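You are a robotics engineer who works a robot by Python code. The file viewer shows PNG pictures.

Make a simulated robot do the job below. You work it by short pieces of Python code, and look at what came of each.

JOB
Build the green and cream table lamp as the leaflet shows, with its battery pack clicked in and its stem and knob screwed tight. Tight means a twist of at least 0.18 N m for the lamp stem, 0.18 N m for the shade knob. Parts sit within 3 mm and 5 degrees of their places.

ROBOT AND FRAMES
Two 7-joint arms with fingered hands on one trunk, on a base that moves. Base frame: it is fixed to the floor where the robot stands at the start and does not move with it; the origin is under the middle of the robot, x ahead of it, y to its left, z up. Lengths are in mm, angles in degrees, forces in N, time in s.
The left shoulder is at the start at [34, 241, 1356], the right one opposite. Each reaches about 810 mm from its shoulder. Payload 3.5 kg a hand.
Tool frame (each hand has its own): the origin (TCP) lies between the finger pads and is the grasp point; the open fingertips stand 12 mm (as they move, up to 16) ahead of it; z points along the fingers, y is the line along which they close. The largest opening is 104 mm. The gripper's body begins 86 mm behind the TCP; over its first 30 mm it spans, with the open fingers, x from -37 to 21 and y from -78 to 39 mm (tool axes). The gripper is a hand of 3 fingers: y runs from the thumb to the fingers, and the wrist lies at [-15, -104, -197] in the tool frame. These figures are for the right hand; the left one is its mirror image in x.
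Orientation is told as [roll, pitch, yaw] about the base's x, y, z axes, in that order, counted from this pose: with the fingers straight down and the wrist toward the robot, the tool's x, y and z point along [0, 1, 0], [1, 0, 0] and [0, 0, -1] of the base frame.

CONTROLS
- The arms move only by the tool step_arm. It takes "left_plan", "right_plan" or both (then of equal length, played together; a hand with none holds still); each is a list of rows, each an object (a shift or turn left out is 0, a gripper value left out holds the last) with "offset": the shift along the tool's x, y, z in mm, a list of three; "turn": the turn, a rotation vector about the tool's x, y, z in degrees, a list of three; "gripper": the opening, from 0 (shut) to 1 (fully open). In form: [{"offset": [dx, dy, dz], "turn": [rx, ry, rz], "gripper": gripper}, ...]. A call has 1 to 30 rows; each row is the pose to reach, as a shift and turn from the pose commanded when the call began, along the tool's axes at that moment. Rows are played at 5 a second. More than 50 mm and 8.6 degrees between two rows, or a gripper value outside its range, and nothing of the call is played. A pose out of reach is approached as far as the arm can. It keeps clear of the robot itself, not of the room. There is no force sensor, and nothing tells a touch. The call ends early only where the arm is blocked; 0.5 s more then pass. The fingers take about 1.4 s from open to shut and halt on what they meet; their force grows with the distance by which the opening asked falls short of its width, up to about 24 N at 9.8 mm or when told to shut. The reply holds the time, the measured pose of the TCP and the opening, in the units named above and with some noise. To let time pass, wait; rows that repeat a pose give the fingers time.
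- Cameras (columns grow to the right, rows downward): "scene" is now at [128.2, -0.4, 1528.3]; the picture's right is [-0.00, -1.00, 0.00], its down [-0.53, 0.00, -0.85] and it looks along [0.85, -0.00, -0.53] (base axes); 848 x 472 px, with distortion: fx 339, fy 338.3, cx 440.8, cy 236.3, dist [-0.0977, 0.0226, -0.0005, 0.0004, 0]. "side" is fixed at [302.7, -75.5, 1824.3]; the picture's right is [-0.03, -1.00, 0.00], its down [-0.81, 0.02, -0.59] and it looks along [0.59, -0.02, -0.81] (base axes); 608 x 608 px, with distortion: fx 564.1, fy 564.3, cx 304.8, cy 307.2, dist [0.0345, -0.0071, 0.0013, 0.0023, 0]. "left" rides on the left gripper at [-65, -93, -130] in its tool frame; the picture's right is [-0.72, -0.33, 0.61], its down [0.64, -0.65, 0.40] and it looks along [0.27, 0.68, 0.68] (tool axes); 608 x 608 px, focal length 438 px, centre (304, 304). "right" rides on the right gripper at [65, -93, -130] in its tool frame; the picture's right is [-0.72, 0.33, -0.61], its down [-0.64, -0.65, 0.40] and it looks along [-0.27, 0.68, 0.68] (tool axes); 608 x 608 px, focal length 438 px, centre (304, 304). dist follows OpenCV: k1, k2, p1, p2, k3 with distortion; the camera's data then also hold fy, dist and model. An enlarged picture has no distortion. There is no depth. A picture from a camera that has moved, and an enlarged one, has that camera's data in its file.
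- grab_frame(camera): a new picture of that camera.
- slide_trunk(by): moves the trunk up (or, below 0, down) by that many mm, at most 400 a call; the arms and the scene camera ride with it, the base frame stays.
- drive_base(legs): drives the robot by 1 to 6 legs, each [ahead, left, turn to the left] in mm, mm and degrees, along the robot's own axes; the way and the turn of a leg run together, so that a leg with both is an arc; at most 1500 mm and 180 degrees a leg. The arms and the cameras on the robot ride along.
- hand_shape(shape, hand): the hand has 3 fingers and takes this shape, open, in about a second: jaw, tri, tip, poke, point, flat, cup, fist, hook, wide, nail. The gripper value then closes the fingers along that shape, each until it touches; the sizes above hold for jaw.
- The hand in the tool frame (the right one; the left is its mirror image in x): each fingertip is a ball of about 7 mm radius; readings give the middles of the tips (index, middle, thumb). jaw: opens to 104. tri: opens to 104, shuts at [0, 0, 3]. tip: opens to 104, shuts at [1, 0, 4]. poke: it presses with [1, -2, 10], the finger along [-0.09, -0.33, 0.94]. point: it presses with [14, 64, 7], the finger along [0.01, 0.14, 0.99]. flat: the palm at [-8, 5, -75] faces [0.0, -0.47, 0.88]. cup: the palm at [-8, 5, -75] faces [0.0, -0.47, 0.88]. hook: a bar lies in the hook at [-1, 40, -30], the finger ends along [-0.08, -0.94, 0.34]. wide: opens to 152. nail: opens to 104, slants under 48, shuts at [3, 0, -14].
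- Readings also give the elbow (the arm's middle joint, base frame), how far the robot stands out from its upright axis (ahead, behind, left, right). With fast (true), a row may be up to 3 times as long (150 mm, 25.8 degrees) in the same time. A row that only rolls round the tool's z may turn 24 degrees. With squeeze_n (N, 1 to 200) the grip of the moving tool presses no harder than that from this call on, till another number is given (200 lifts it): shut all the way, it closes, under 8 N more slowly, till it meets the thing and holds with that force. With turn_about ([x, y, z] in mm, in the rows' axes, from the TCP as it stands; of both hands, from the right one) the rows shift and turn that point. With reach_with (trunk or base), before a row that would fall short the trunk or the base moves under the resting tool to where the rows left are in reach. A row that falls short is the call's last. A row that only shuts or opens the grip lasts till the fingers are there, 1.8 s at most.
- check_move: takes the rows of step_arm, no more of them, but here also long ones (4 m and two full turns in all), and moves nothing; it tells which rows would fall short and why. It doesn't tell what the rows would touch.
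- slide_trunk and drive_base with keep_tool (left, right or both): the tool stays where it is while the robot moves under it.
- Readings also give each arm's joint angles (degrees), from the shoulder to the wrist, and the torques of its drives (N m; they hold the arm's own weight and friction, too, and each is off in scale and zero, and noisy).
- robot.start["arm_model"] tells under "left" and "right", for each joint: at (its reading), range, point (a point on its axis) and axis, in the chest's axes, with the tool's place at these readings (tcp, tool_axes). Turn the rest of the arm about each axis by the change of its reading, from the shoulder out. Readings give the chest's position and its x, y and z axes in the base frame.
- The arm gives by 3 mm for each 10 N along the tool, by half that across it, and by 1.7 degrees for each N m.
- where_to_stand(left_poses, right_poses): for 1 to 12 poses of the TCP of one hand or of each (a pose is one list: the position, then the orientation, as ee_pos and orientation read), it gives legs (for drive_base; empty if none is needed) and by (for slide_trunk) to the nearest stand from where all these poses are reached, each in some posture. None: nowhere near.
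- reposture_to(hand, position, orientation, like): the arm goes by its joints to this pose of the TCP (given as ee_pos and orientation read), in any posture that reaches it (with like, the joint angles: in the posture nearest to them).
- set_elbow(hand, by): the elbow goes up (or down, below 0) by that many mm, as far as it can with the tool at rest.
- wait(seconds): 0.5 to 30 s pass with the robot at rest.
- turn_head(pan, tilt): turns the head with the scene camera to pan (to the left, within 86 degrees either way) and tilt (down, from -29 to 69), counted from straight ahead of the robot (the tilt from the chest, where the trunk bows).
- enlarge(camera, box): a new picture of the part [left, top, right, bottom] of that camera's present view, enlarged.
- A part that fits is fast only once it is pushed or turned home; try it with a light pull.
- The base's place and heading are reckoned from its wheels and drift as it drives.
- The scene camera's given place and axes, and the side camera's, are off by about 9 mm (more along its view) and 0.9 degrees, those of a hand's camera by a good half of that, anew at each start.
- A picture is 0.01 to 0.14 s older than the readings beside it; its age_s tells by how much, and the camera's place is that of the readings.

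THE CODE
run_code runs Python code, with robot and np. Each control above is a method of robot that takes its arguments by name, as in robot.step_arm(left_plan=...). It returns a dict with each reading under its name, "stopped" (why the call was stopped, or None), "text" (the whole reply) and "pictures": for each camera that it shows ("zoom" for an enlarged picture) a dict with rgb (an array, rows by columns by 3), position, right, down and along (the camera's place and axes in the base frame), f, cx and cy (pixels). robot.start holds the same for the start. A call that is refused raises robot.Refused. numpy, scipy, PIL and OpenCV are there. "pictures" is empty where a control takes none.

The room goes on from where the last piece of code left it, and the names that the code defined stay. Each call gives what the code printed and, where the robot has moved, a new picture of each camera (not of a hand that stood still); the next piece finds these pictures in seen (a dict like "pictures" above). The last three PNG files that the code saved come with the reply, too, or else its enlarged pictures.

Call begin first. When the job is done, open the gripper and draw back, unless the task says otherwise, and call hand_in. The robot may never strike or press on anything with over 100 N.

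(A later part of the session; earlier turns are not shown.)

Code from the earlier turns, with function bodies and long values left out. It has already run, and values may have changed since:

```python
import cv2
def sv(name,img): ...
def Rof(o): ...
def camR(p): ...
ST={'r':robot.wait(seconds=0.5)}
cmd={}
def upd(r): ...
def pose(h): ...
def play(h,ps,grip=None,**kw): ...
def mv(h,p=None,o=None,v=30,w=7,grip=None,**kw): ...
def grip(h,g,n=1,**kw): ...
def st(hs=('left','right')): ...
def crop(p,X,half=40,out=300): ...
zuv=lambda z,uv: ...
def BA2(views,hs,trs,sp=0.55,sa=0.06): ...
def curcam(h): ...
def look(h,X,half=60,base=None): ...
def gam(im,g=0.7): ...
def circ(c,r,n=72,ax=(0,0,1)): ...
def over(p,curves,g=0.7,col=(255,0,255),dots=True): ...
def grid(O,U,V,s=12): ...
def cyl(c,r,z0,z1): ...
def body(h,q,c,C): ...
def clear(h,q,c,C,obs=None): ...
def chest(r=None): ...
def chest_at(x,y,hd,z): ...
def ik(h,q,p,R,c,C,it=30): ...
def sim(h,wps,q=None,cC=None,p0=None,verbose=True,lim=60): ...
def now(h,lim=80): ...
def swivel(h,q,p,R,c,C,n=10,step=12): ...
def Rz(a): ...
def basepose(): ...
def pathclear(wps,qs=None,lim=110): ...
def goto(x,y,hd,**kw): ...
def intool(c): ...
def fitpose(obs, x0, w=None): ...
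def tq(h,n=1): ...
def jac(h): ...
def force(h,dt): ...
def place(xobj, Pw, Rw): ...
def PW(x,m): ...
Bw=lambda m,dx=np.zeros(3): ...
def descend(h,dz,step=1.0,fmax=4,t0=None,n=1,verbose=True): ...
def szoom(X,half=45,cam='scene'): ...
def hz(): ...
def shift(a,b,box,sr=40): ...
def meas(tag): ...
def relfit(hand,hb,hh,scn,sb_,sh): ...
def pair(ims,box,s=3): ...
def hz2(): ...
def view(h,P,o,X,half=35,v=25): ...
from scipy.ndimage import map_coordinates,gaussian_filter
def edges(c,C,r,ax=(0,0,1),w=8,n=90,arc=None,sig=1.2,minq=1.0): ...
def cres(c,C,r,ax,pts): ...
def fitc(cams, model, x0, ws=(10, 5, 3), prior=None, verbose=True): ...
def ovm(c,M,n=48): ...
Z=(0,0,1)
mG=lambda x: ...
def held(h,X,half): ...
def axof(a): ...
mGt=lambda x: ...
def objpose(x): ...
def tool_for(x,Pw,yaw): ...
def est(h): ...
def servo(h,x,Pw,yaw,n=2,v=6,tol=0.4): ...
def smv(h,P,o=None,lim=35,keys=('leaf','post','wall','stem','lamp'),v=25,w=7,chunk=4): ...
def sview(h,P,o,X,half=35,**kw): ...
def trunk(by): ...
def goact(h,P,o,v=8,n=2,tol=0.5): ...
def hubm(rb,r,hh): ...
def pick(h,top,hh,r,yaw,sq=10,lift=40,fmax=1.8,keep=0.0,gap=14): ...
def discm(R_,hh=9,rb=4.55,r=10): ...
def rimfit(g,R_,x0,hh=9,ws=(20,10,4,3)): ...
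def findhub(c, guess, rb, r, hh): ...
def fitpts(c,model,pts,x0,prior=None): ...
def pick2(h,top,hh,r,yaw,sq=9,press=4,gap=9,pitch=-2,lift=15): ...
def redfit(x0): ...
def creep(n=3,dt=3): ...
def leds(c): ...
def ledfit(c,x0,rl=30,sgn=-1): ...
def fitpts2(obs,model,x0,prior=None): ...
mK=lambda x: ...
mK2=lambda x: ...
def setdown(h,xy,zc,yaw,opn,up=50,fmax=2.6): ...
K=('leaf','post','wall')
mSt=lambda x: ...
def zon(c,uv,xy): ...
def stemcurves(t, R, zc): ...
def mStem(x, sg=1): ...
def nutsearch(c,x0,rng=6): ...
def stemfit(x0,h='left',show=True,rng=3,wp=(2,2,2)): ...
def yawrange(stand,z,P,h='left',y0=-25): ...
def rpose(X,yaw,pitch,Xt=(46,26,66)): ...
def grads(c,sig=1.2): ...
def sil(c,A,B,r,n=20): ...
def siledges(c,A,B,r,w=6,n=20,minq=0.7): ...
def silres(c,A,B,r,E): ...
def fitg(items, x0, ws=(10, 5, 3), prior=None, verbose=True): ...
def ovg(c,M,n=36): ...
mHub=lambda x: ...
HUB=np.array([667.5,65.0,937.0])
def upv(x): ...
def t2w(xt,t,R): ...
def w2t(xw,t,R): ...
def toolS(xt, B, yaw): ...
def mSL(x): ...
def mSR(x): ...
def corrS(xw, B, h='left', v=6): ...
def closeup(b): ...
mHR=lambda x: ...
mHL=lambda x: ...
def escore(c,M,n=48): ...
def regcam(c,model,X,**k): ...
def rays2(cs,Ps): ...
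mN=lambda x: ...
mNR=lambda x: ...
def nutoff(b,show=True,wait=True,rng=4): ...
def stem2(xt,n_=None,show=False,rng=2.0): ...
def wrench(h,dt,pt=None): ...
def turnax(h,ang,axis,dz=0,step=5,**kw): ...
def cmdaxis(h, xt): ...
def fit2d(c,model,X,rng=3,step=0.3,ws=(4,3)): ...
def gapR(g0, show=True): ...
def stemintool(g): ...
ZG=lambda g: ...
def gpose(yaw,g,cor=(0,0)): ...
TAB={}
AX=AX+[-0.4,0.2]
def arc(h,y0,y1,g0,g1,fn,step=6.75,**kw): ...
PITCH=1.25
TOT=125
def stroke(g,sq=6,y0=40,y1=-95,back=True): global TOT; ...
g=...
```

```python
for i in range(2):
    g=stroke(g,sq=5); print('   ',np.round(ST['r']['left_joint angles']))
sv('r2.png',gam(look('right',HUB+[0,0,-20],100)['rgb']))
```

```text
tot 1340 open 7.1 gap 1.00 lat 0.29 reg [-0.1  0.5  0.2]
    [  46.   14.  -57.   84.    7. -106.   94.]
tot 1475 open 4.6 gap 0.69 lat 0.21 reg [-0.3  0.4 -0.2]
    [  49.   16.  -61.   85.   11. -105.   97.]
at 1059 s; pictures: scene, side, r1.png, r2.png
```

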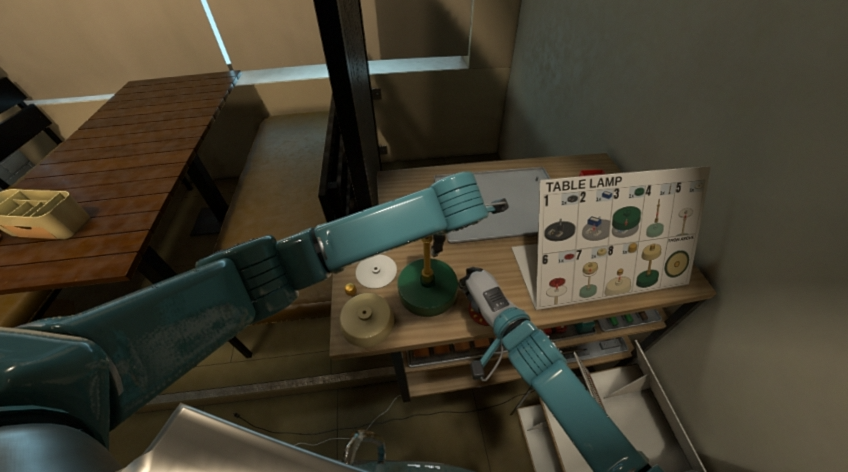

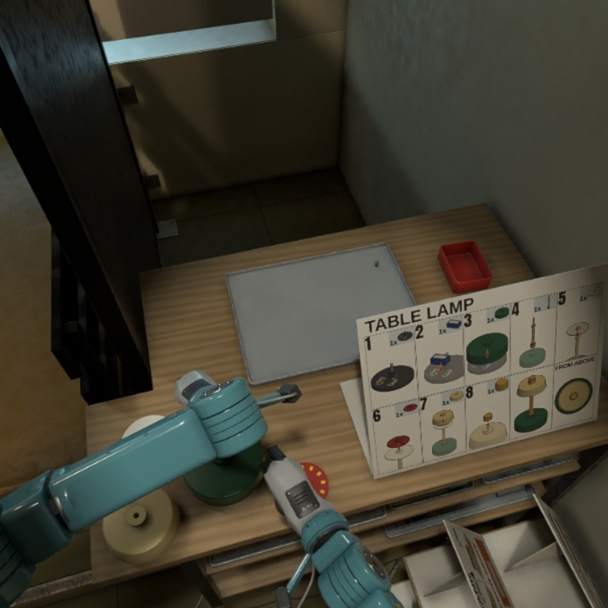

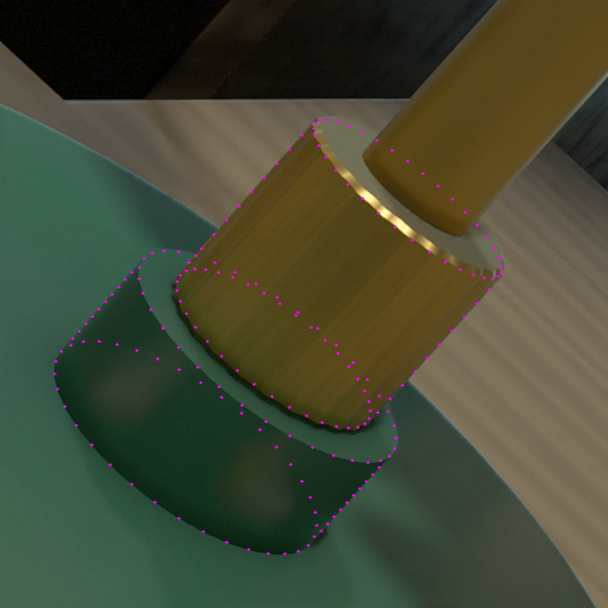

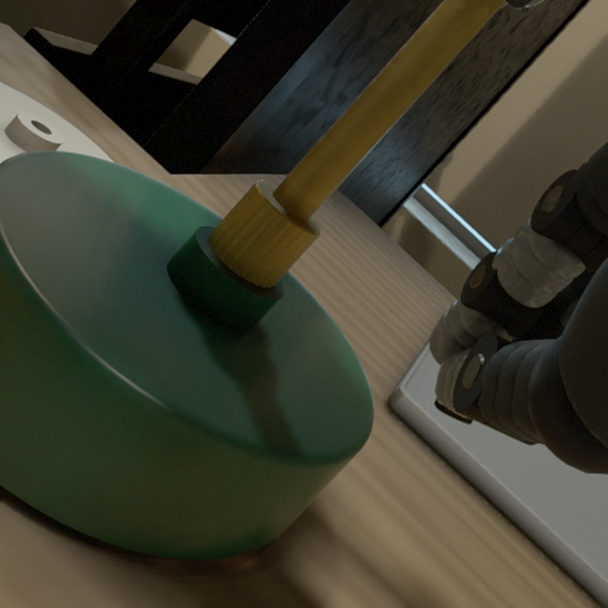

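```python
arc('left',40,-20,g,g,gpose,step=8.4)
upd(robot.set_elbow(hand='left',by=-45)); print(np.round(ST['r']['left_joint angles']),pose('left')[0],cmd['left'][0])
Rr=Rof([0,-33,28]); PP=np.array([678,21,923.0])
Pt=PP+[0,0,7]-Rr@np.array([0,-8,3.]); print(Pt)
sim('right',[(Pt+[0,0,25],Rr),(Pt,Rr)],lim=100)
smv('right',Pt+[0,0,25],Rr,keys=K,v=12); goact('right',Pt+[0,0,8],Rr); print(est('right')[0])
sv('r2.png',gam(look('right',HUB+[0,0,-10],70)['rgb']))
```

```text
[ 39.  31. -50.  98.  25. -71.  39.] [ 666.3   65.6 1062.4] [ 665.52   65.48 1063.19]
[682.48  23.38 936.87]
[682.0, 23.0, 962.0] q [30, -9, -45, 45, -14, -3, 29] elb [290.0, -201.0, 1182.0] e 0.1 {'table': (84, 'fing'), 'lamp': (43, 'fing')}
[682.0, 23.0, 937.0] q [31, -14, -37, 31, -18, 7, 25] elb [300.0, -177.0, 1194.0] e 0.0 {'table': (59, 'fing'), 'lamp': (20, 'fing')}
[682.35  23.51 942.86]
at 1068 s; pictures: scene, right, left, side, r2.png
```

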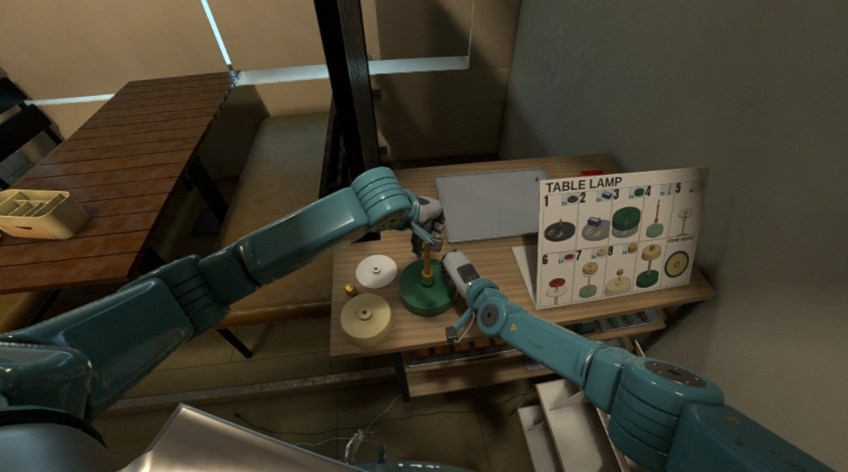

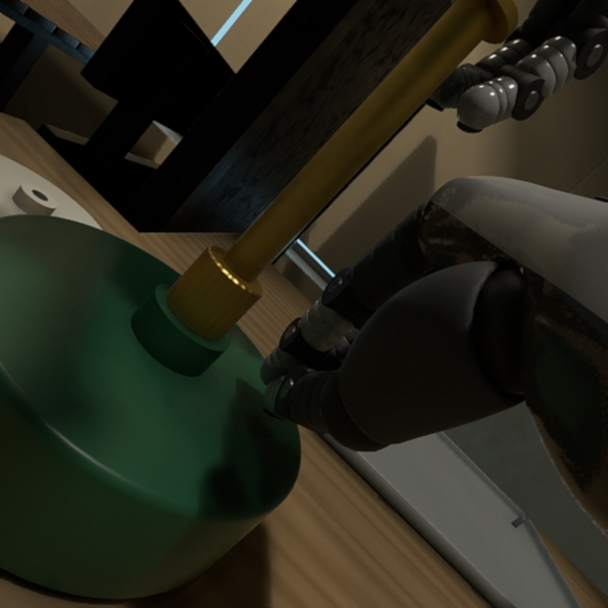

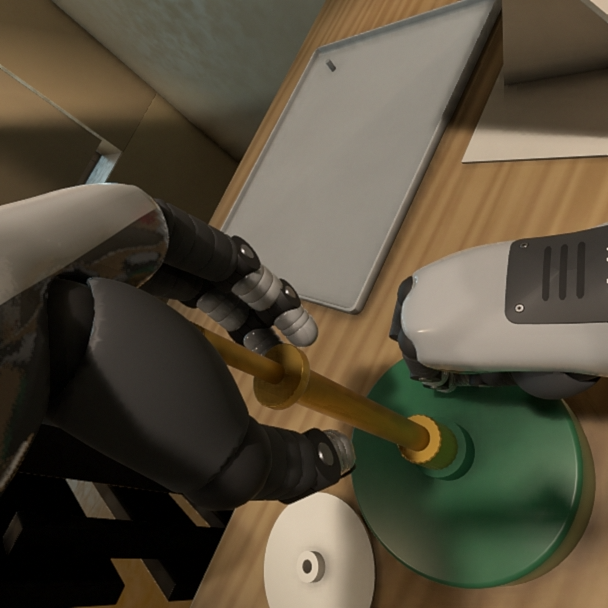

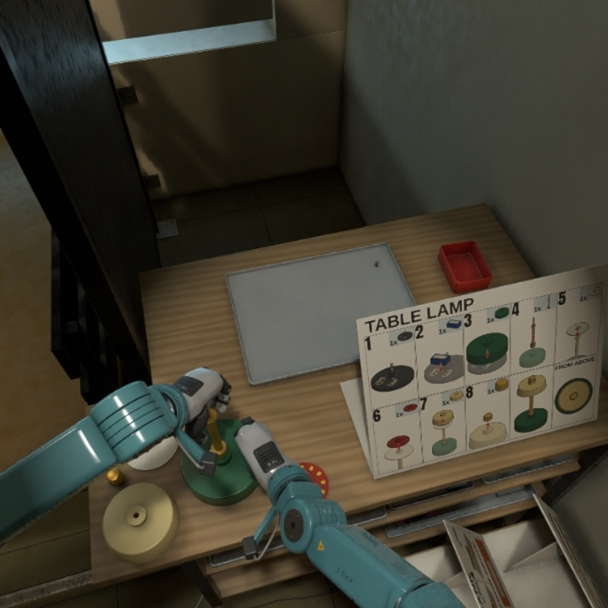

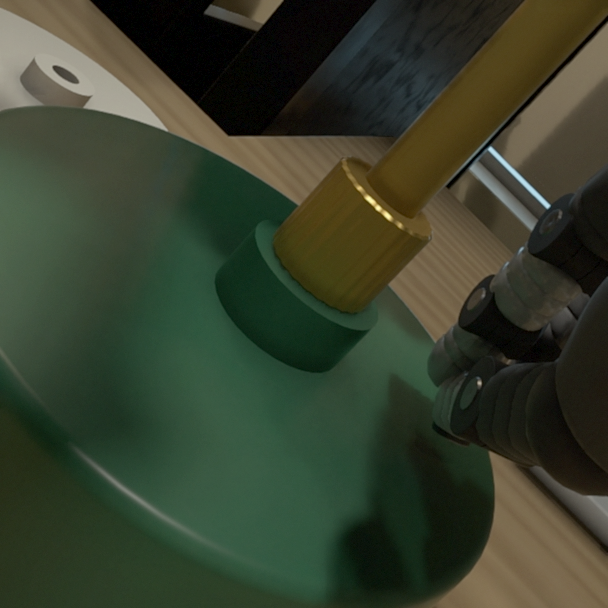

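```python
TR0,F=descend('right',18,step=1.5,fmax=11,n=2)
robot.wait(seconds=0.5); print(wrench('right',tq('right',4)-TR0),ST['r']['right_fingertips'])
g=gapR(g)
```

```text
1.5 cmd z 943.4 at [682.67  22.95 942.3 ] F [ 3.17  2.06 -2.13]
3.0 cmd z 941.9 at [682.58  23.34 941.25] F [ 3.34  1.92 -2.26]
4.5 cmd z 940.4 at [682.88  23.12 939.15] F [ 4.68  2.88 -3.28]
6.0 cmd z 938.9 at [682.55  22.93 937.7 ] F [ 0.77  0.41 -0.65]
7.5 cmd z 937.4 at [682.7   21.73 937.13] F [ 3.53  1.79 -4.61]
9.0 cmd z 935.9 at [683.59  22.07 935.36] F [ 4.81  2.46 -7.68]
10.5 cmd z 934.4 at [684.14  22.31 934.74] F [  5.18   2.37 -10.35]
12.0 cmd z 932.9 at [683.73  22.2  932.81] F [  5.56   3.4  -12.24]
[ 13.71   7.17 -21.88   0.75  -0.82   0.3 ] [[6.9, 5.1, 3.5], [-11.4, 1.9, 3.5], [-1.9, -1.5, 1.0]]
gap 0.77 lat 0.46 reg [-0.2  1.1  0.8]
at 1079 s; pictures: scene, right, side, r1.png
```

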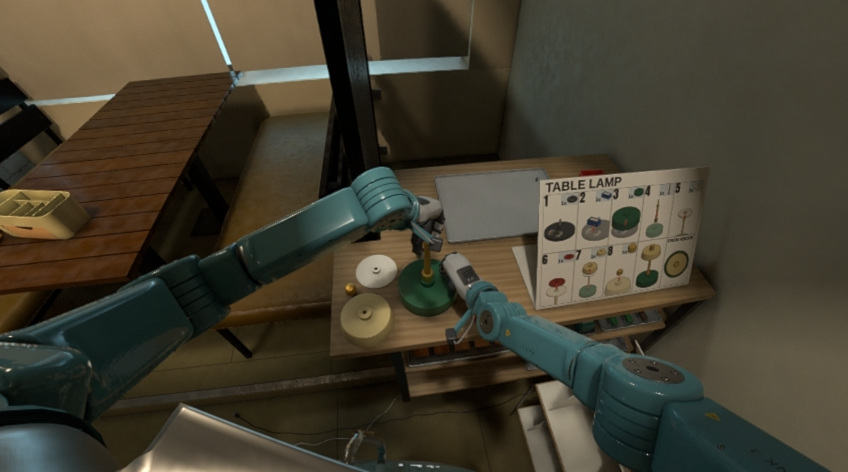

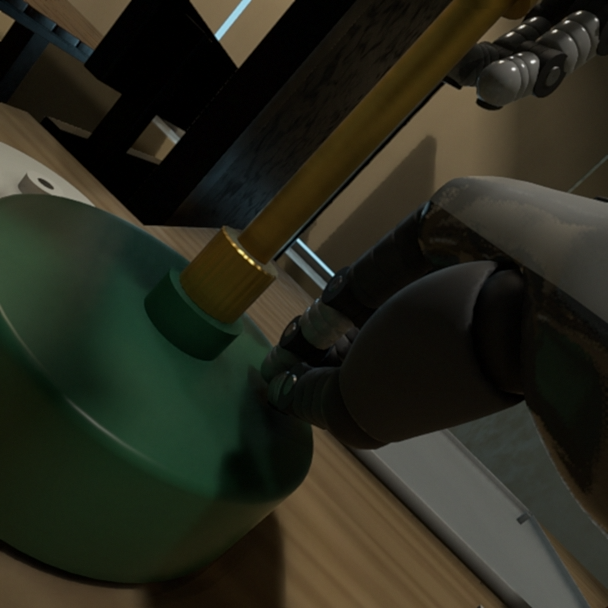

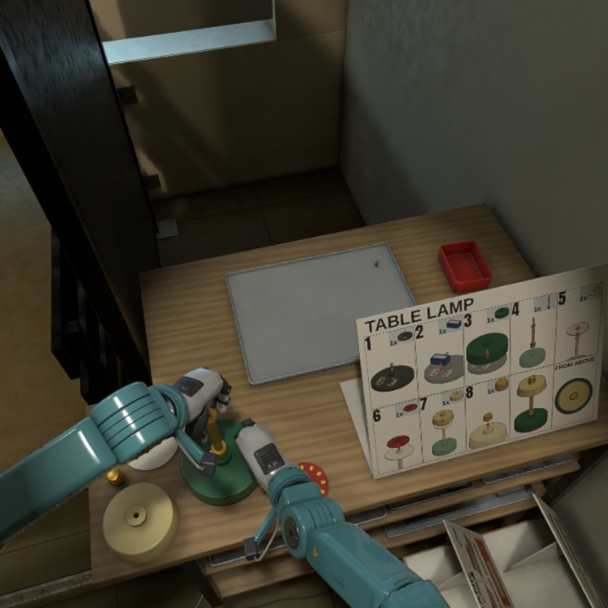

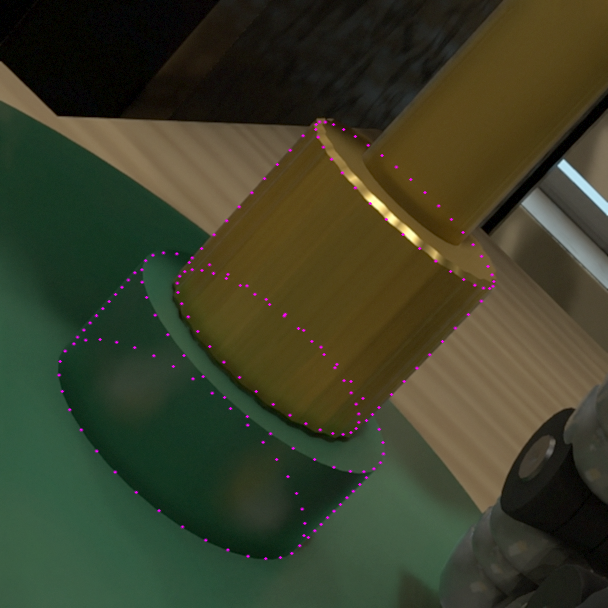

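```python
def knurl(Xtop,r0=12.7,c=None,N=None,show=False,h='left',model=None):
    c=c or look(h,Xtop,24)
    Y=fit2d(c,model or (lambda x:([(x,r0,Z,None)],[])),Xtop,rng=2.4,step=0.4,ws=(5,4))
    th=np.radians(np.arange(0,360,0.5)); rr=np.arange(r0-1.2,r0+1.01,0.1)
    P=Y+np.stack([np.outer(np.cos(th),rr),np.outer(np.sin(th),rr),np.zeros((len(th),len(rr)))],-1)
    cc=(P-c['position'])@camR(c).T; u=cc[...,0]/cc[...,2]*c['f']+c['cx']-.5; v=cc[...,1]/cc[...,2]*c['f']+c['cy']-.5
    I=map_coordinates(gam(c['rgb'],0.6)[...,0].astype(float),[v,u],order=1)
    if show: sv('k.png',cv2.resize(np.clip((I.T-I.min())/(I.max()-I.min())*255,0,255),(1440,220))); sv('c.png',ovm(c,[(Y,r0,Z,None)],24))
    s=I[:,6:18].mean(1); s=s-gaussian_filter(s,25,mode='wrap'); s=np.clip(s,-np.percentile(np.abs(s),85),np.percentile(np.abs(s),85))
    Fq=np.fft.rfft(s)
    if N is None: k=np.argsort(-np.abs(Fq[10:60]))[:4]+10; print(k,np.abs(Fq[k])); N=k[0]
    return (-np.degrees(np.angle(Fq[N]))/N)%(360/N),abs(Fq[N])
x=stemintool(g); print(x)
print(knurl(HUB+[0,0,g+23.3],show=True))
```

```text
[  0.73   1.62 -13.62   0.07  -0.07]
[25 24 23 17] [2003.11 1093.49  808.81  532.55]
(np.float64(0.5353557036167932), np.float64(2003.1139552008037))
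at 1079 s; pictures: k.png, c.png
```

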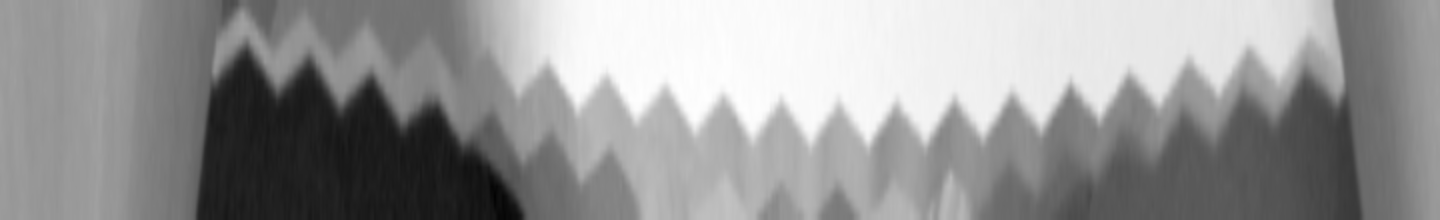

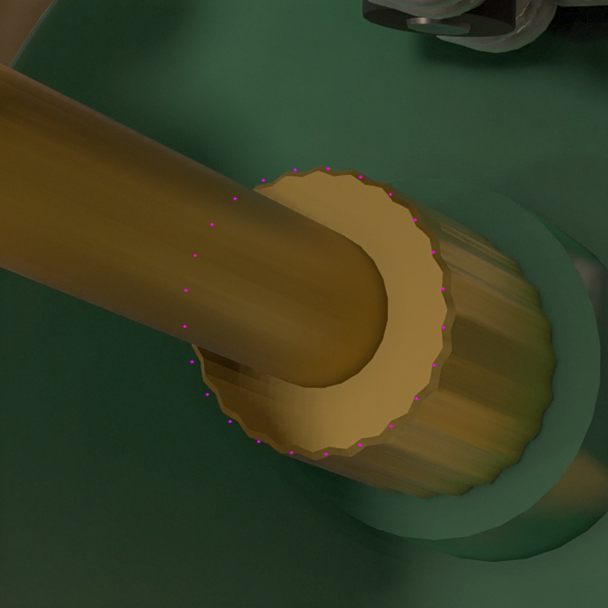

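```python
AX=AX+(cmd['left'][1]@np.array([0.75,1.3,0]))[:2]
def kphase(ztool,r0=12.6,half=24,xy=(0,0.5)):
    c=held('left',[xy[0],xy[1],ztool],half); A=np.array([0,0,-1.])
    Y=fit2d(c,lambda x:([(x,r0,A,None)],[]),[xy[0],xy[1],ztool],rng=2.4,step=0.4,ws=(5,4))
    d=c['position']-Y; a0=np.arctan2(d[1],d[0])
    th=a0+np.radians(np.arange(-75,75,0.5)); rr=np.arange(r0-0.7,r0+0.31,0.1)
    P=Y+np.stack([np.outer(np.cos(th),rr),np.outer(np.sin(th),rr),np.zeros((len(th),len(rr)))],-1)
    cc=(P-c['position'])@camR(c).T; u=cc[...,0]/cc[...,2]*c['f']+c['cx']-.5; v=cc[...,1]/cc[...,2]*c['f']+c['cy']-.5
    I=map_coordinates(gam(c['rgb'],0.6)[...,0].astype(float),[v,u],order=1); s=I.mean(1); s=s-gaussian_filter(s,20)
    z=(s*np.hanning(len(s))*np.exp(-24j*th)).sum()
    return (-np.degrees(np.angle(z))/24)%15,abs(z),c
def znut(g): return cmd['left'][0][2]-(HUB[2]+g+23.3)
arc('left',-20,0,g,g,gpose); robot.wait(seconds=0.5); print(stemintool(g),now('left'))
grip('left',0.0,n=2,squeeze_n=8); yaw=0
for i in range(18):
    ph,am,c=kphase(znut(g)); print(yaw,'ph %.1f amp %.0f'%(ph,am),end=' | ')
    arc('left',yaw,yaw-5,g,g,gpose); yaw-=5; TOT+=5
ph,am,c=kphase(znut(g)); print(yaw,'ph %.1f amp %.0f'%(ph,am)); sv('c.png',gam(c['rgb']))
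g=gapR(g)
```

```text
[ -1.77  -1.53 -14.43   0.01   0.14] {}
0 ph 9.2 amp 621 | -5 ph 3.2 amp 684 | -10 ph 13.3 amp 629 | -15 ph 8.4 amp 579 | -20 ph 5.5 amp 580 | -25 ph 4.5 amp 517 | -30 ph 5.0 amp 516 | -35 ph 2.3 amp 477 | -40 ph 12.1 amp 481 | -45 ph 13.3 amp 476 | -50 ph 14.8 amp 448 | -55 ph 11.2 amp 514 | -60 ph 7.0 amp 482 | -65 ph 2.4 amp 493 | -70 ph 1.6 amp 510 | -75 ph 13.3 amp 500 | -80 ph 12.2 amp 529 | -85 ph 10.8 amp 590 | -90 ph 8.6 amp 564
gap 0.55 lat 0.23 reg [-0.5  1.  -0.4]
at 1094 s; pictures: scene, left, side, c.png, r1.png
```

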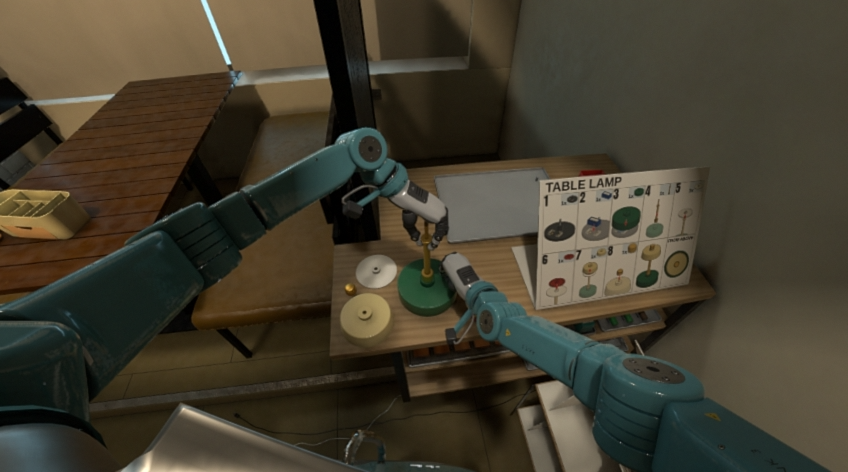

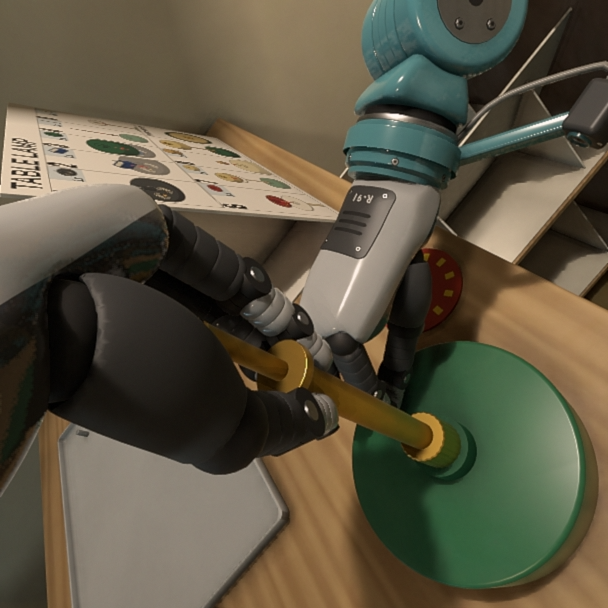

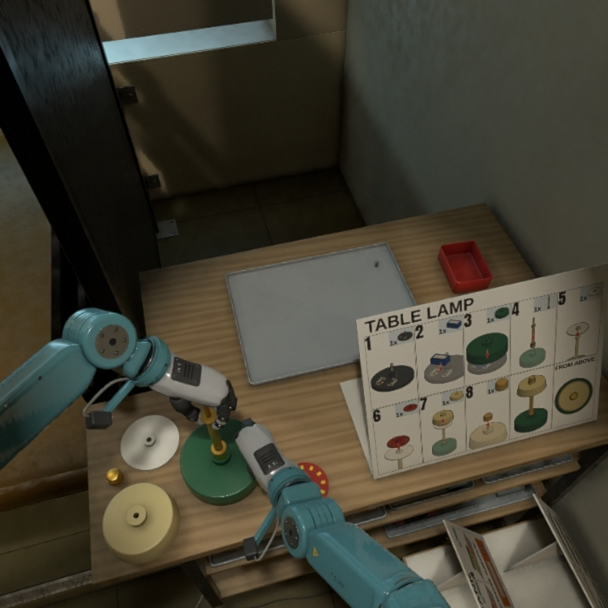

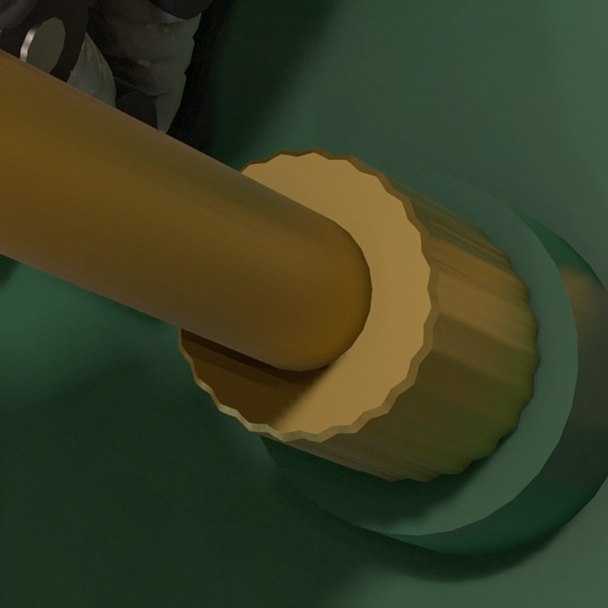

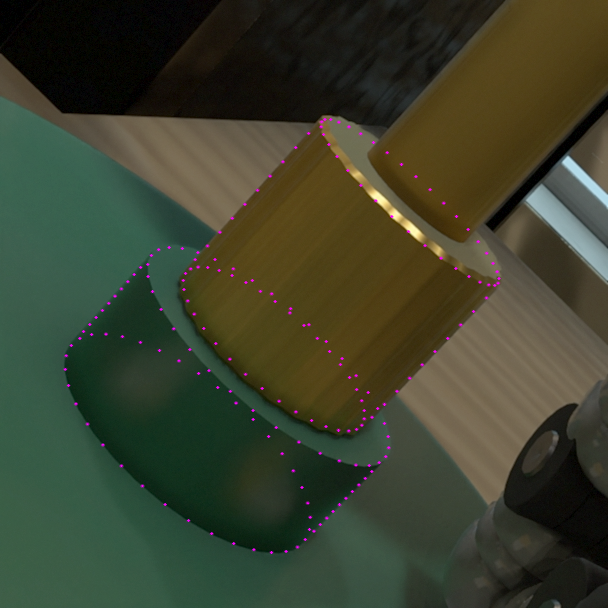

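```python
grip('left',0.36); arc('left',-90,-5,g,g,gpose,step=8.4); arc('left',-5,-10,g,g,gpose)
def centre(yaw,g,n=3):
    global AX
    for i in range(n):
        robot.wait(seconds=0.5); x=stemintool(g); e=np.array([x[0],x[1]-0.5,0]); print('stem in tool',x)
        if np.abs(e).max()<0.5: break
        AX=AX+0.7*(cmd['left'][1]@e)[:2]; mv('left',*gpose(yaw,g))
centre(-10,g)
Ta=tq('left',10)
grip('left',0.0,n=3,squeeze_n=20); print(ST['r']['left_opening'],ST['r']['left_fingertips'],wrench('left',tq('left',10)-Ta))
yaw=-10
for i in range(10):
    ph,am,c=kphase(znut(g)); print(yaw,'ph %.1f amp %.0f'%(ph,am),end=' | ')
    arc('left',yaw,yaw-4,g,g,gpose); yaw-=4
ph,am,c=kphase(znut(g)); print(yaw,'ph %.1f amp %.0f'%(ph,am)); print(ST['r']['left_opening'],ST['r']['left_fingertips'])
Tb=tq('left',12); grip('left',0.36); Tc=tq('left',12); print('wrench',wrench('left',Tb-Tc),Tb-Tc)
g=gapR(g)
```

```text
stem in tool [ -1.48  -1.74 -14.5   -0.16   0.18]
stem in tool [ -0.5    0.48 -14.47  -0.08   0.09]
stem in tool [ -0.35   0.66 -14.23   0.04  -0.  ]
5.4 [[-9.5, 9.9, 4.8], [8.7, 6.8, 3.4], [-1.0, -11.2, 3.8]] [ 0.56 -2.    1.9   0.12  0.13  0.05]
-10 ph 14.0 amp 614 | -14 ph 10.3 amp 578 | -18 ph 7.0 amp 556 | -22 ph 4.0 amp 538 | -26 ph 5.1 amp 513 | -30 ph 4.7 amp 476 | -34 ph 3.6 amp 507 | -38 ph 3.5 amp 458 | -42 ph 3.0 amp 477 | -46 ph 3.0 amp 461 | -50 ph 0.1 amp 453
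3.5 [[-12.6, 5.6, 3.4], [9.7, 5.8, 3.0], [-1.7, -9.8, 1.9]]
wrench [-1.02 -2.4   2.59 -0.02 -0.05  0.07] [ 1.18 -1.65  0.56  1.39  0.47  0.58  0.16]
gap 0.24 lat 0.13 reg [-0.3  0.7  0. ]
at 1131 s; pictures: scene, left, side, c.png, r1.png
```

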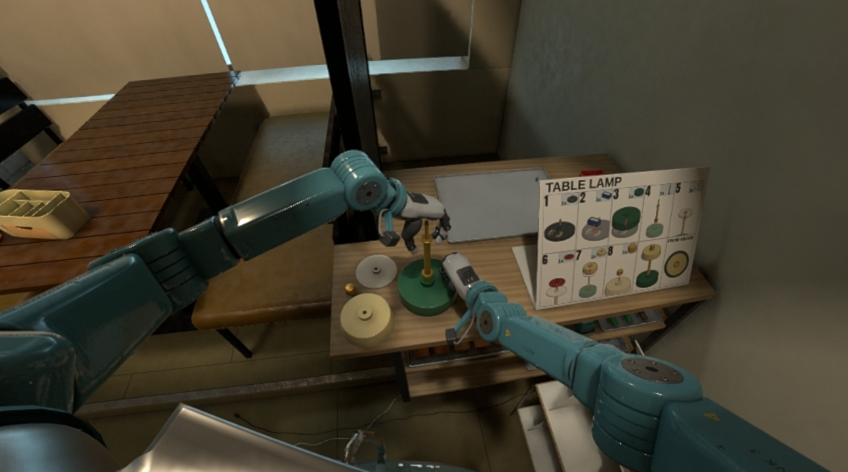

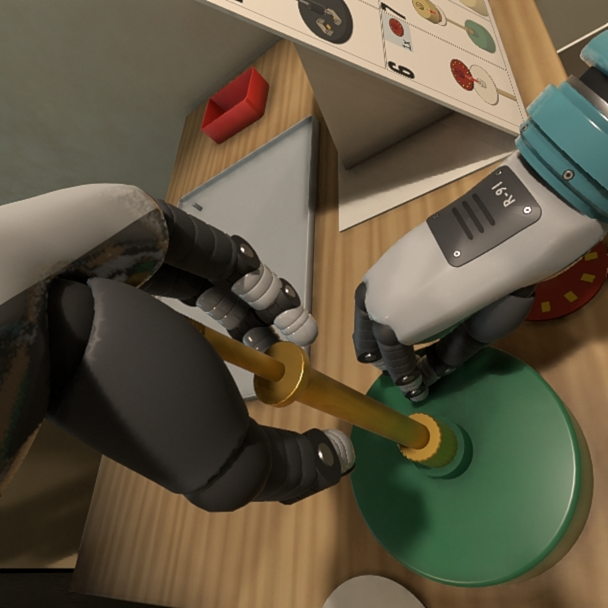

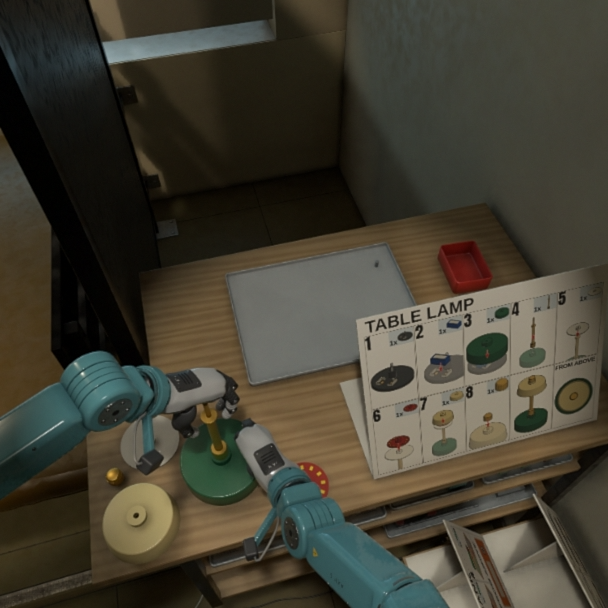

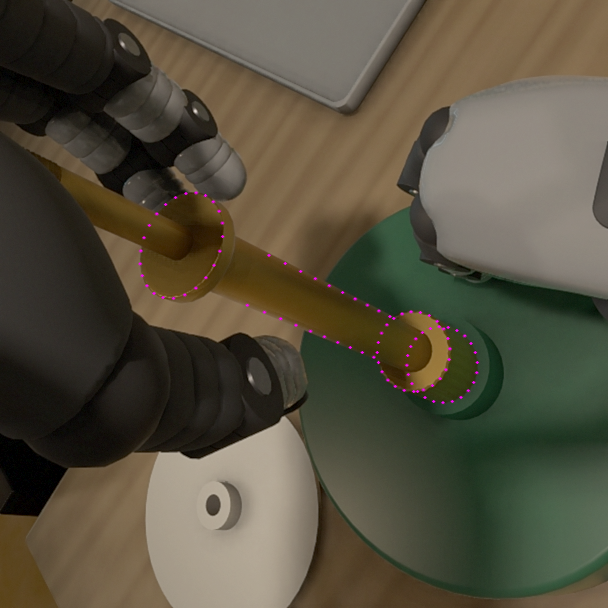

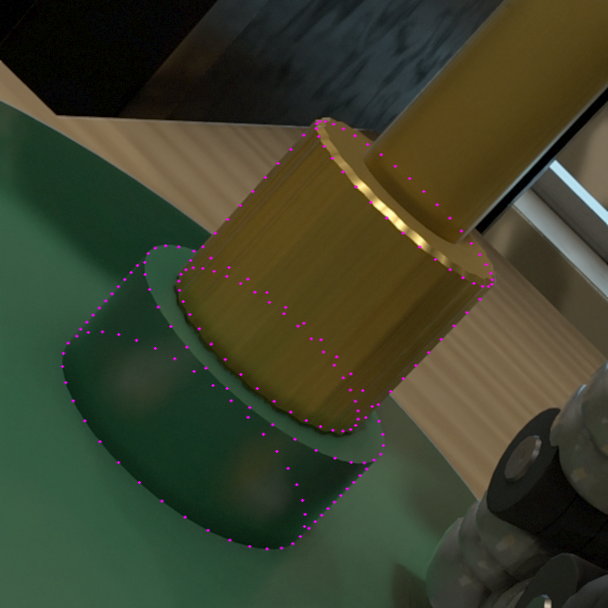

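```python
g=0.4
DZ=[14.5+1.0]
def gpose(yaw,g,cor=(0,0)):
    R=Rof([0,0,yaw]); return np.array([AX[0]+cor[0],AX[1]+cor[1],ZG(g)+DZ[0]])-R@np.array([0,0.8,0]),R
mv('left',*gpose(-50,g),v=8); arc('left',-50,15,g,g,gpose,step=8.4); arc('left',15,10,g,g,gpose)
centre(10,g); print(now('left'))
Ta=tq('left',6)
grip('left',0.0,n=3,squeeze_n=12); print(ST['r']['left_opening'],ST['r']['left_fingertips'],wrench('left',tq('left',6)-Ta))
def twist(yaw,ang,step=4,g=0.4):
    out=[]
    for i in range(int(round(ang/step))+1):
        if i: arc('left',yaw,yaw-step,g,g,gpose); yaw-=step
        ph,am,c=kphase(znut(g)); out.append(ph)
    u=np.unwrap(np.array(out),period=15); print('slip',np.round(u[0]-u,1).tolist()); print(ST['r']['left_opening'],ST['r']['left_fingertips']); return yaw
yaw=twist(10,48)
sv('c.png',gam(held('left',[0,0,0],45)['rgb']))
Tb=tq('left',10); grip('left',0.42); Tc=tq('left',10); print('wrench',wrench('left',Tb-Tc),Tb-Tc)
gg=gapR(g)
```

```text
stem in tool [-1.26 -0.22  0.7  -0.16 -0.03]
stem in tool [-0.13  0.38  1.18 -0.12 -0.03]
{}
19.3 [[-9.9, 15.4, 4.5], [7.1, 15.9, 3.1], [0.3, -15.9, 1.7]] [-0.64  0.09 -0.04  0.04  0.05 -0.  ]
slip [0.0, -4.0, -1.1, 3.5, 6.8, 8.3, 9.2, 9.4, 11.7, 15.7, 19.2, 22.8, 26.3]
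19.2 [[-8.1, 16.5, 3.8], [8.4, 12.5, 3.6], [-0.1, -16.3, 2.1]]
wrench [-5.95 -1.4   1.75 -0.13 -0.12 -0.1 ] [-1.02 -2.04 -0.97  1.95  1.15  0.04  0.07]
gap 0.39 lat 0.05 reg [-0.1  0.2 -0.2]
at 1161 s; pictures: scene, left, side, c.png, r1.png
```

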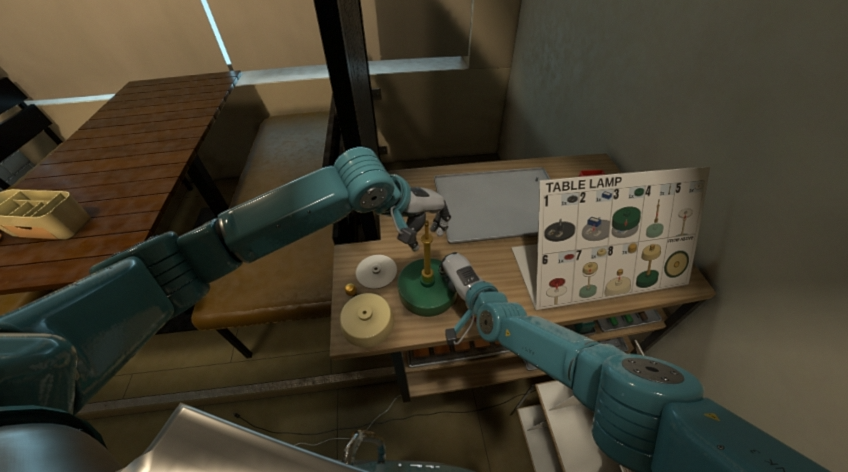

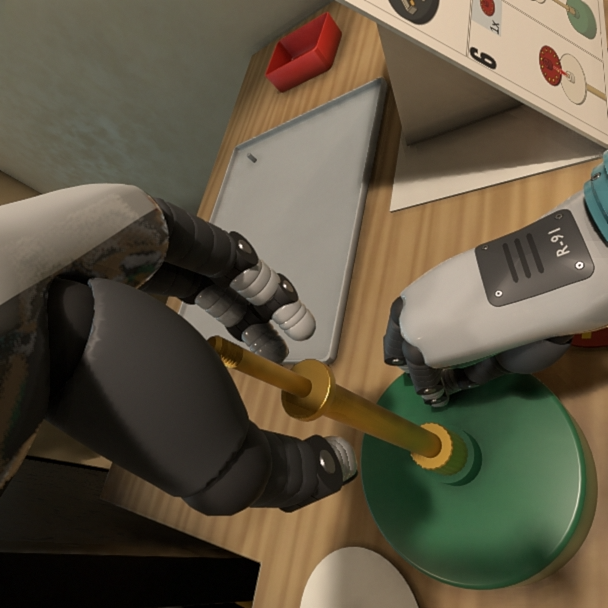

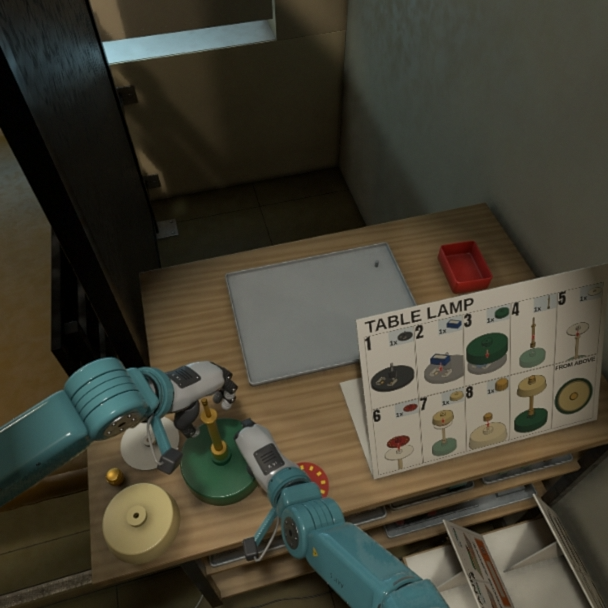

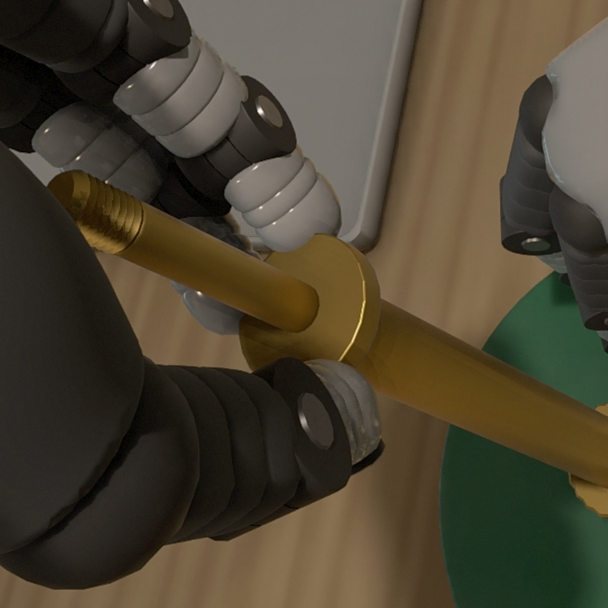

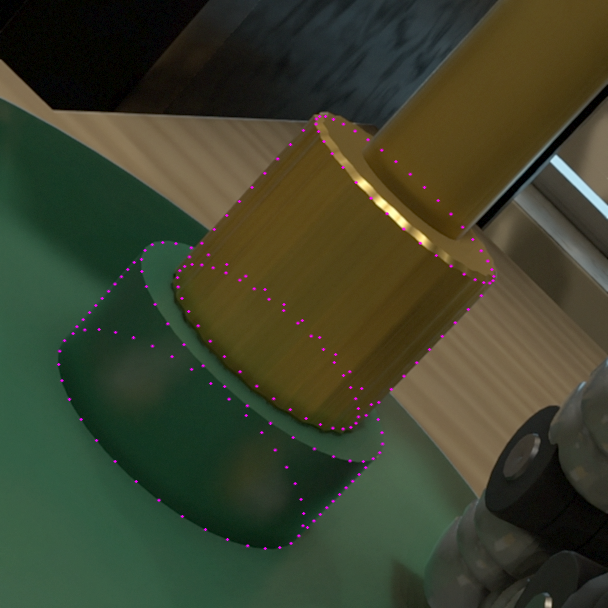

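```python
def basepass(y0,y1,step,g,n=6):
    B={}; y=y0
    while y>=y1-1e-6:
        B[y]=(tq('left',n),np.array(ST['r']['left_joint angles']))
        if y-step>=y1-1e-6: arc('left',y,y-step,g,g,gpose,step=4)
        y-=step
    return B
arc('left',-38,15,g,g,gpose,step=8.4); arc('left',15,10,g,g,gpose)
B=basepass(10,-70,8,g)
arc('left',-70,15,g,g,gpose,step=8.4); arc('left',15,10,g,g,gpose)
centre(10,g); print(wrench('left',tq('left',6)-B[10][0]),np.array(ST['r']['left_joint angles'])-B[10][1])
grip('left',0.0,n=3,squeeze_n=22); print(ST['r']['left_opening'],ST['r']['left_fingertips'],wrench('left',tq('left',6)-B[10][0]))
yaw=10; ph0=kphase(znut(g))[0]; phs=[ph0]
for i in range(4):
    for k in range(2):
        arc('left',yaw,yaw-4,g,g,gpose); yaw-=4; phs.append(kphase(znut(g))[0])
    w=wrench('left',tq('left',6)-B[yaw][0]); u=np.unwrap(phs,period=15)
    print(yaw,'slip %.1f'%(u[0]-u[-1]),w,ST['r']['left_fingertips'])
    if np.linalg.norm(w[:2])>7 or w[5]<-0.33: break
sv('c.png',gam(held('left',[0,0,0],45)['rgb'])); sv('r2.png',gam(look('right',HUB+[0,0,-10],90)['rgb']))
```

```text
stem in tool [-0.13  1.4   0.71 -0.08  0.14]
stem in tool [0.18 1.02 1.48 0.01 0.1 ]
stem in tool [-0.85  0.25  1.65  0.    0.09]
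[ 0.67  0.49 -0.21 -0.07  0.12 -0.01] [ 1.5  1.  -2.2 -0.1  1.6  0.5  1.9]
18.1 [[-7.9, 15.4, 2.8], [9.7, 15.2, 2.0], [1.6, -15.5, 3.4]] [ 1.75  0.12  0.66 -0.11  0.08 -0.02]
2 slip 8.2 [ 0.74 -1.46  2.36  0.04  0.03 -0.08] [[-9.7, 16.1, 4.7], [8.7, 14.0, 3.2], [-1.1, -15.0, 1.6]]
-6 slip 13.4 [ 1.24 -1.4   2.92 -0.08 -0.02 -0.2 ] [[-9.7, 16.1, 4.7], [9.4, 14.5, 2.4], [0.1, -14.9, 1.8]]
-14 slip 12.0 [-3.68 -5.67 -4.45  0.06  0.13  0.05] [[-8.6, 9.7, 3.9], [9.0, 6.8, 3.4], [6.1, -5.4, 1.1]]
-22 slip 9.4 [-1.58 -4.87 -5.79  0.01  0.35 -0.12] [[-8.6, 9.7, 3.9], [9.0, 6.8, 3.4], [5.1, -5.5, 1.0]]
at 1228 s; pictures: scene, left, side, c.png, r2.png
```

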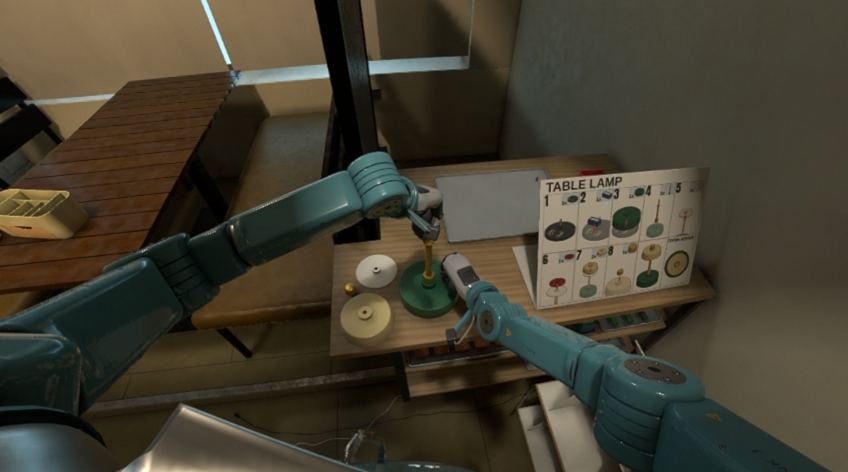

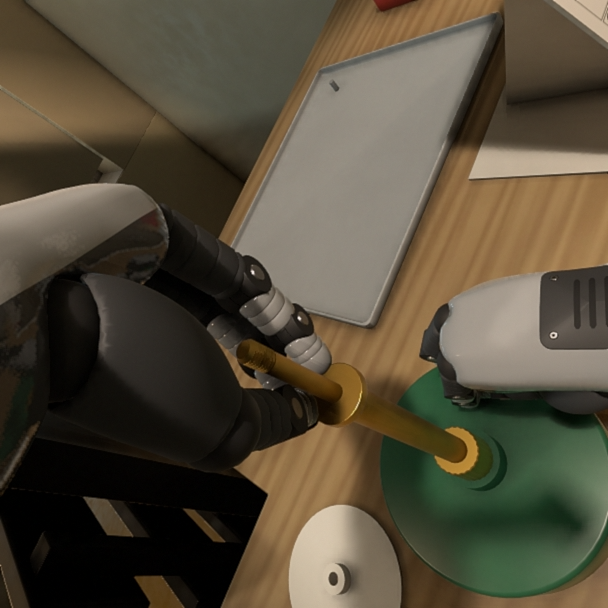

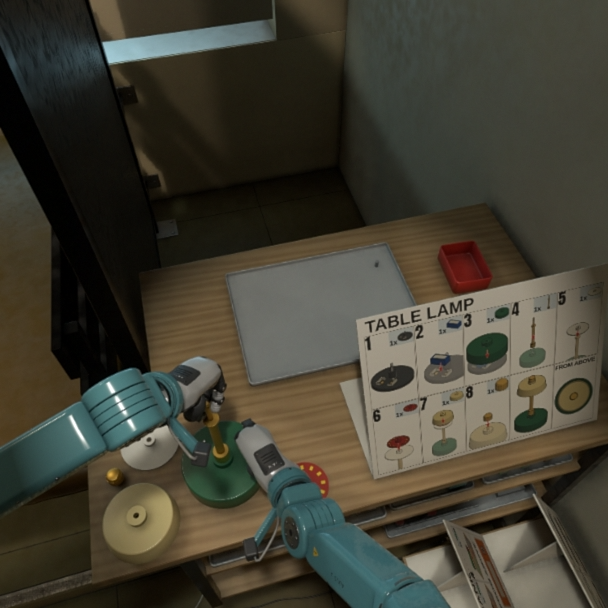

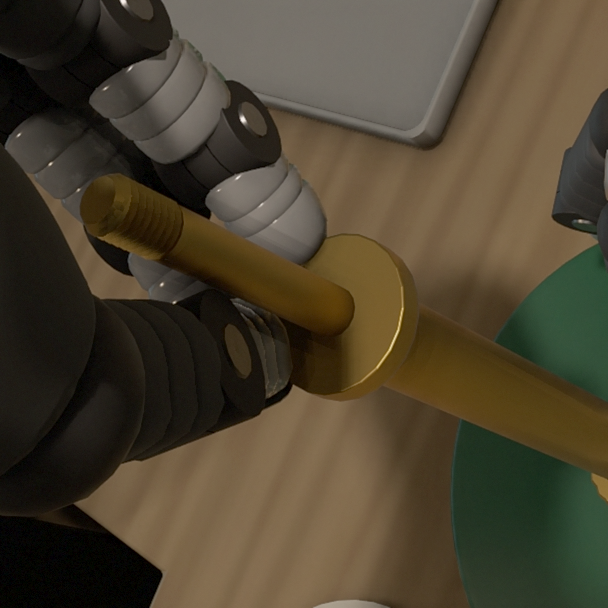

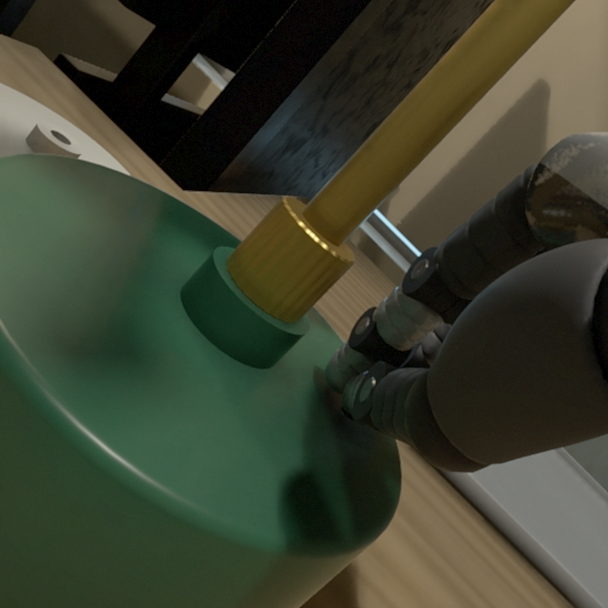

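```python
grip('left',0.12); grip('left',0.2); grip('left',0.3); grip('left',0.5); robot.wait(seconds=1)
rb=look('right',HUB+[0,0,-10],90); sv('r2.png',gam(rb['rgb']))
lz=look('left',HUB+[0,0,3],45); rz=look('right',HUB+[0,0,4],40)
Yl=fit2d(lz,mHL,HUB,rng=7,step=0.5); Yr=fit2d(rz,mHR,HUB,rng=7,step=0.5); print(rays2([lz,rz],[Yl,Yr]))
sv('l1.png',ovg(lz,mHL(Yl))); sv('r1.png',ovg(rz,mHR(Yr)))
print(wrench('right',tq('right',4)-TR0),force('right',tq('right',4)-TR0))
```

```text
(array([663.04,  61.68, 936.05]), [0.16, 0.16])
[ 10.37   4.74 -15.23   0.67  -0.75   0.27] [ 1.47  0.45 -5.41]
at 1236 s; pictures: scene, left, side, r2.png, l1.png, r1.png
```

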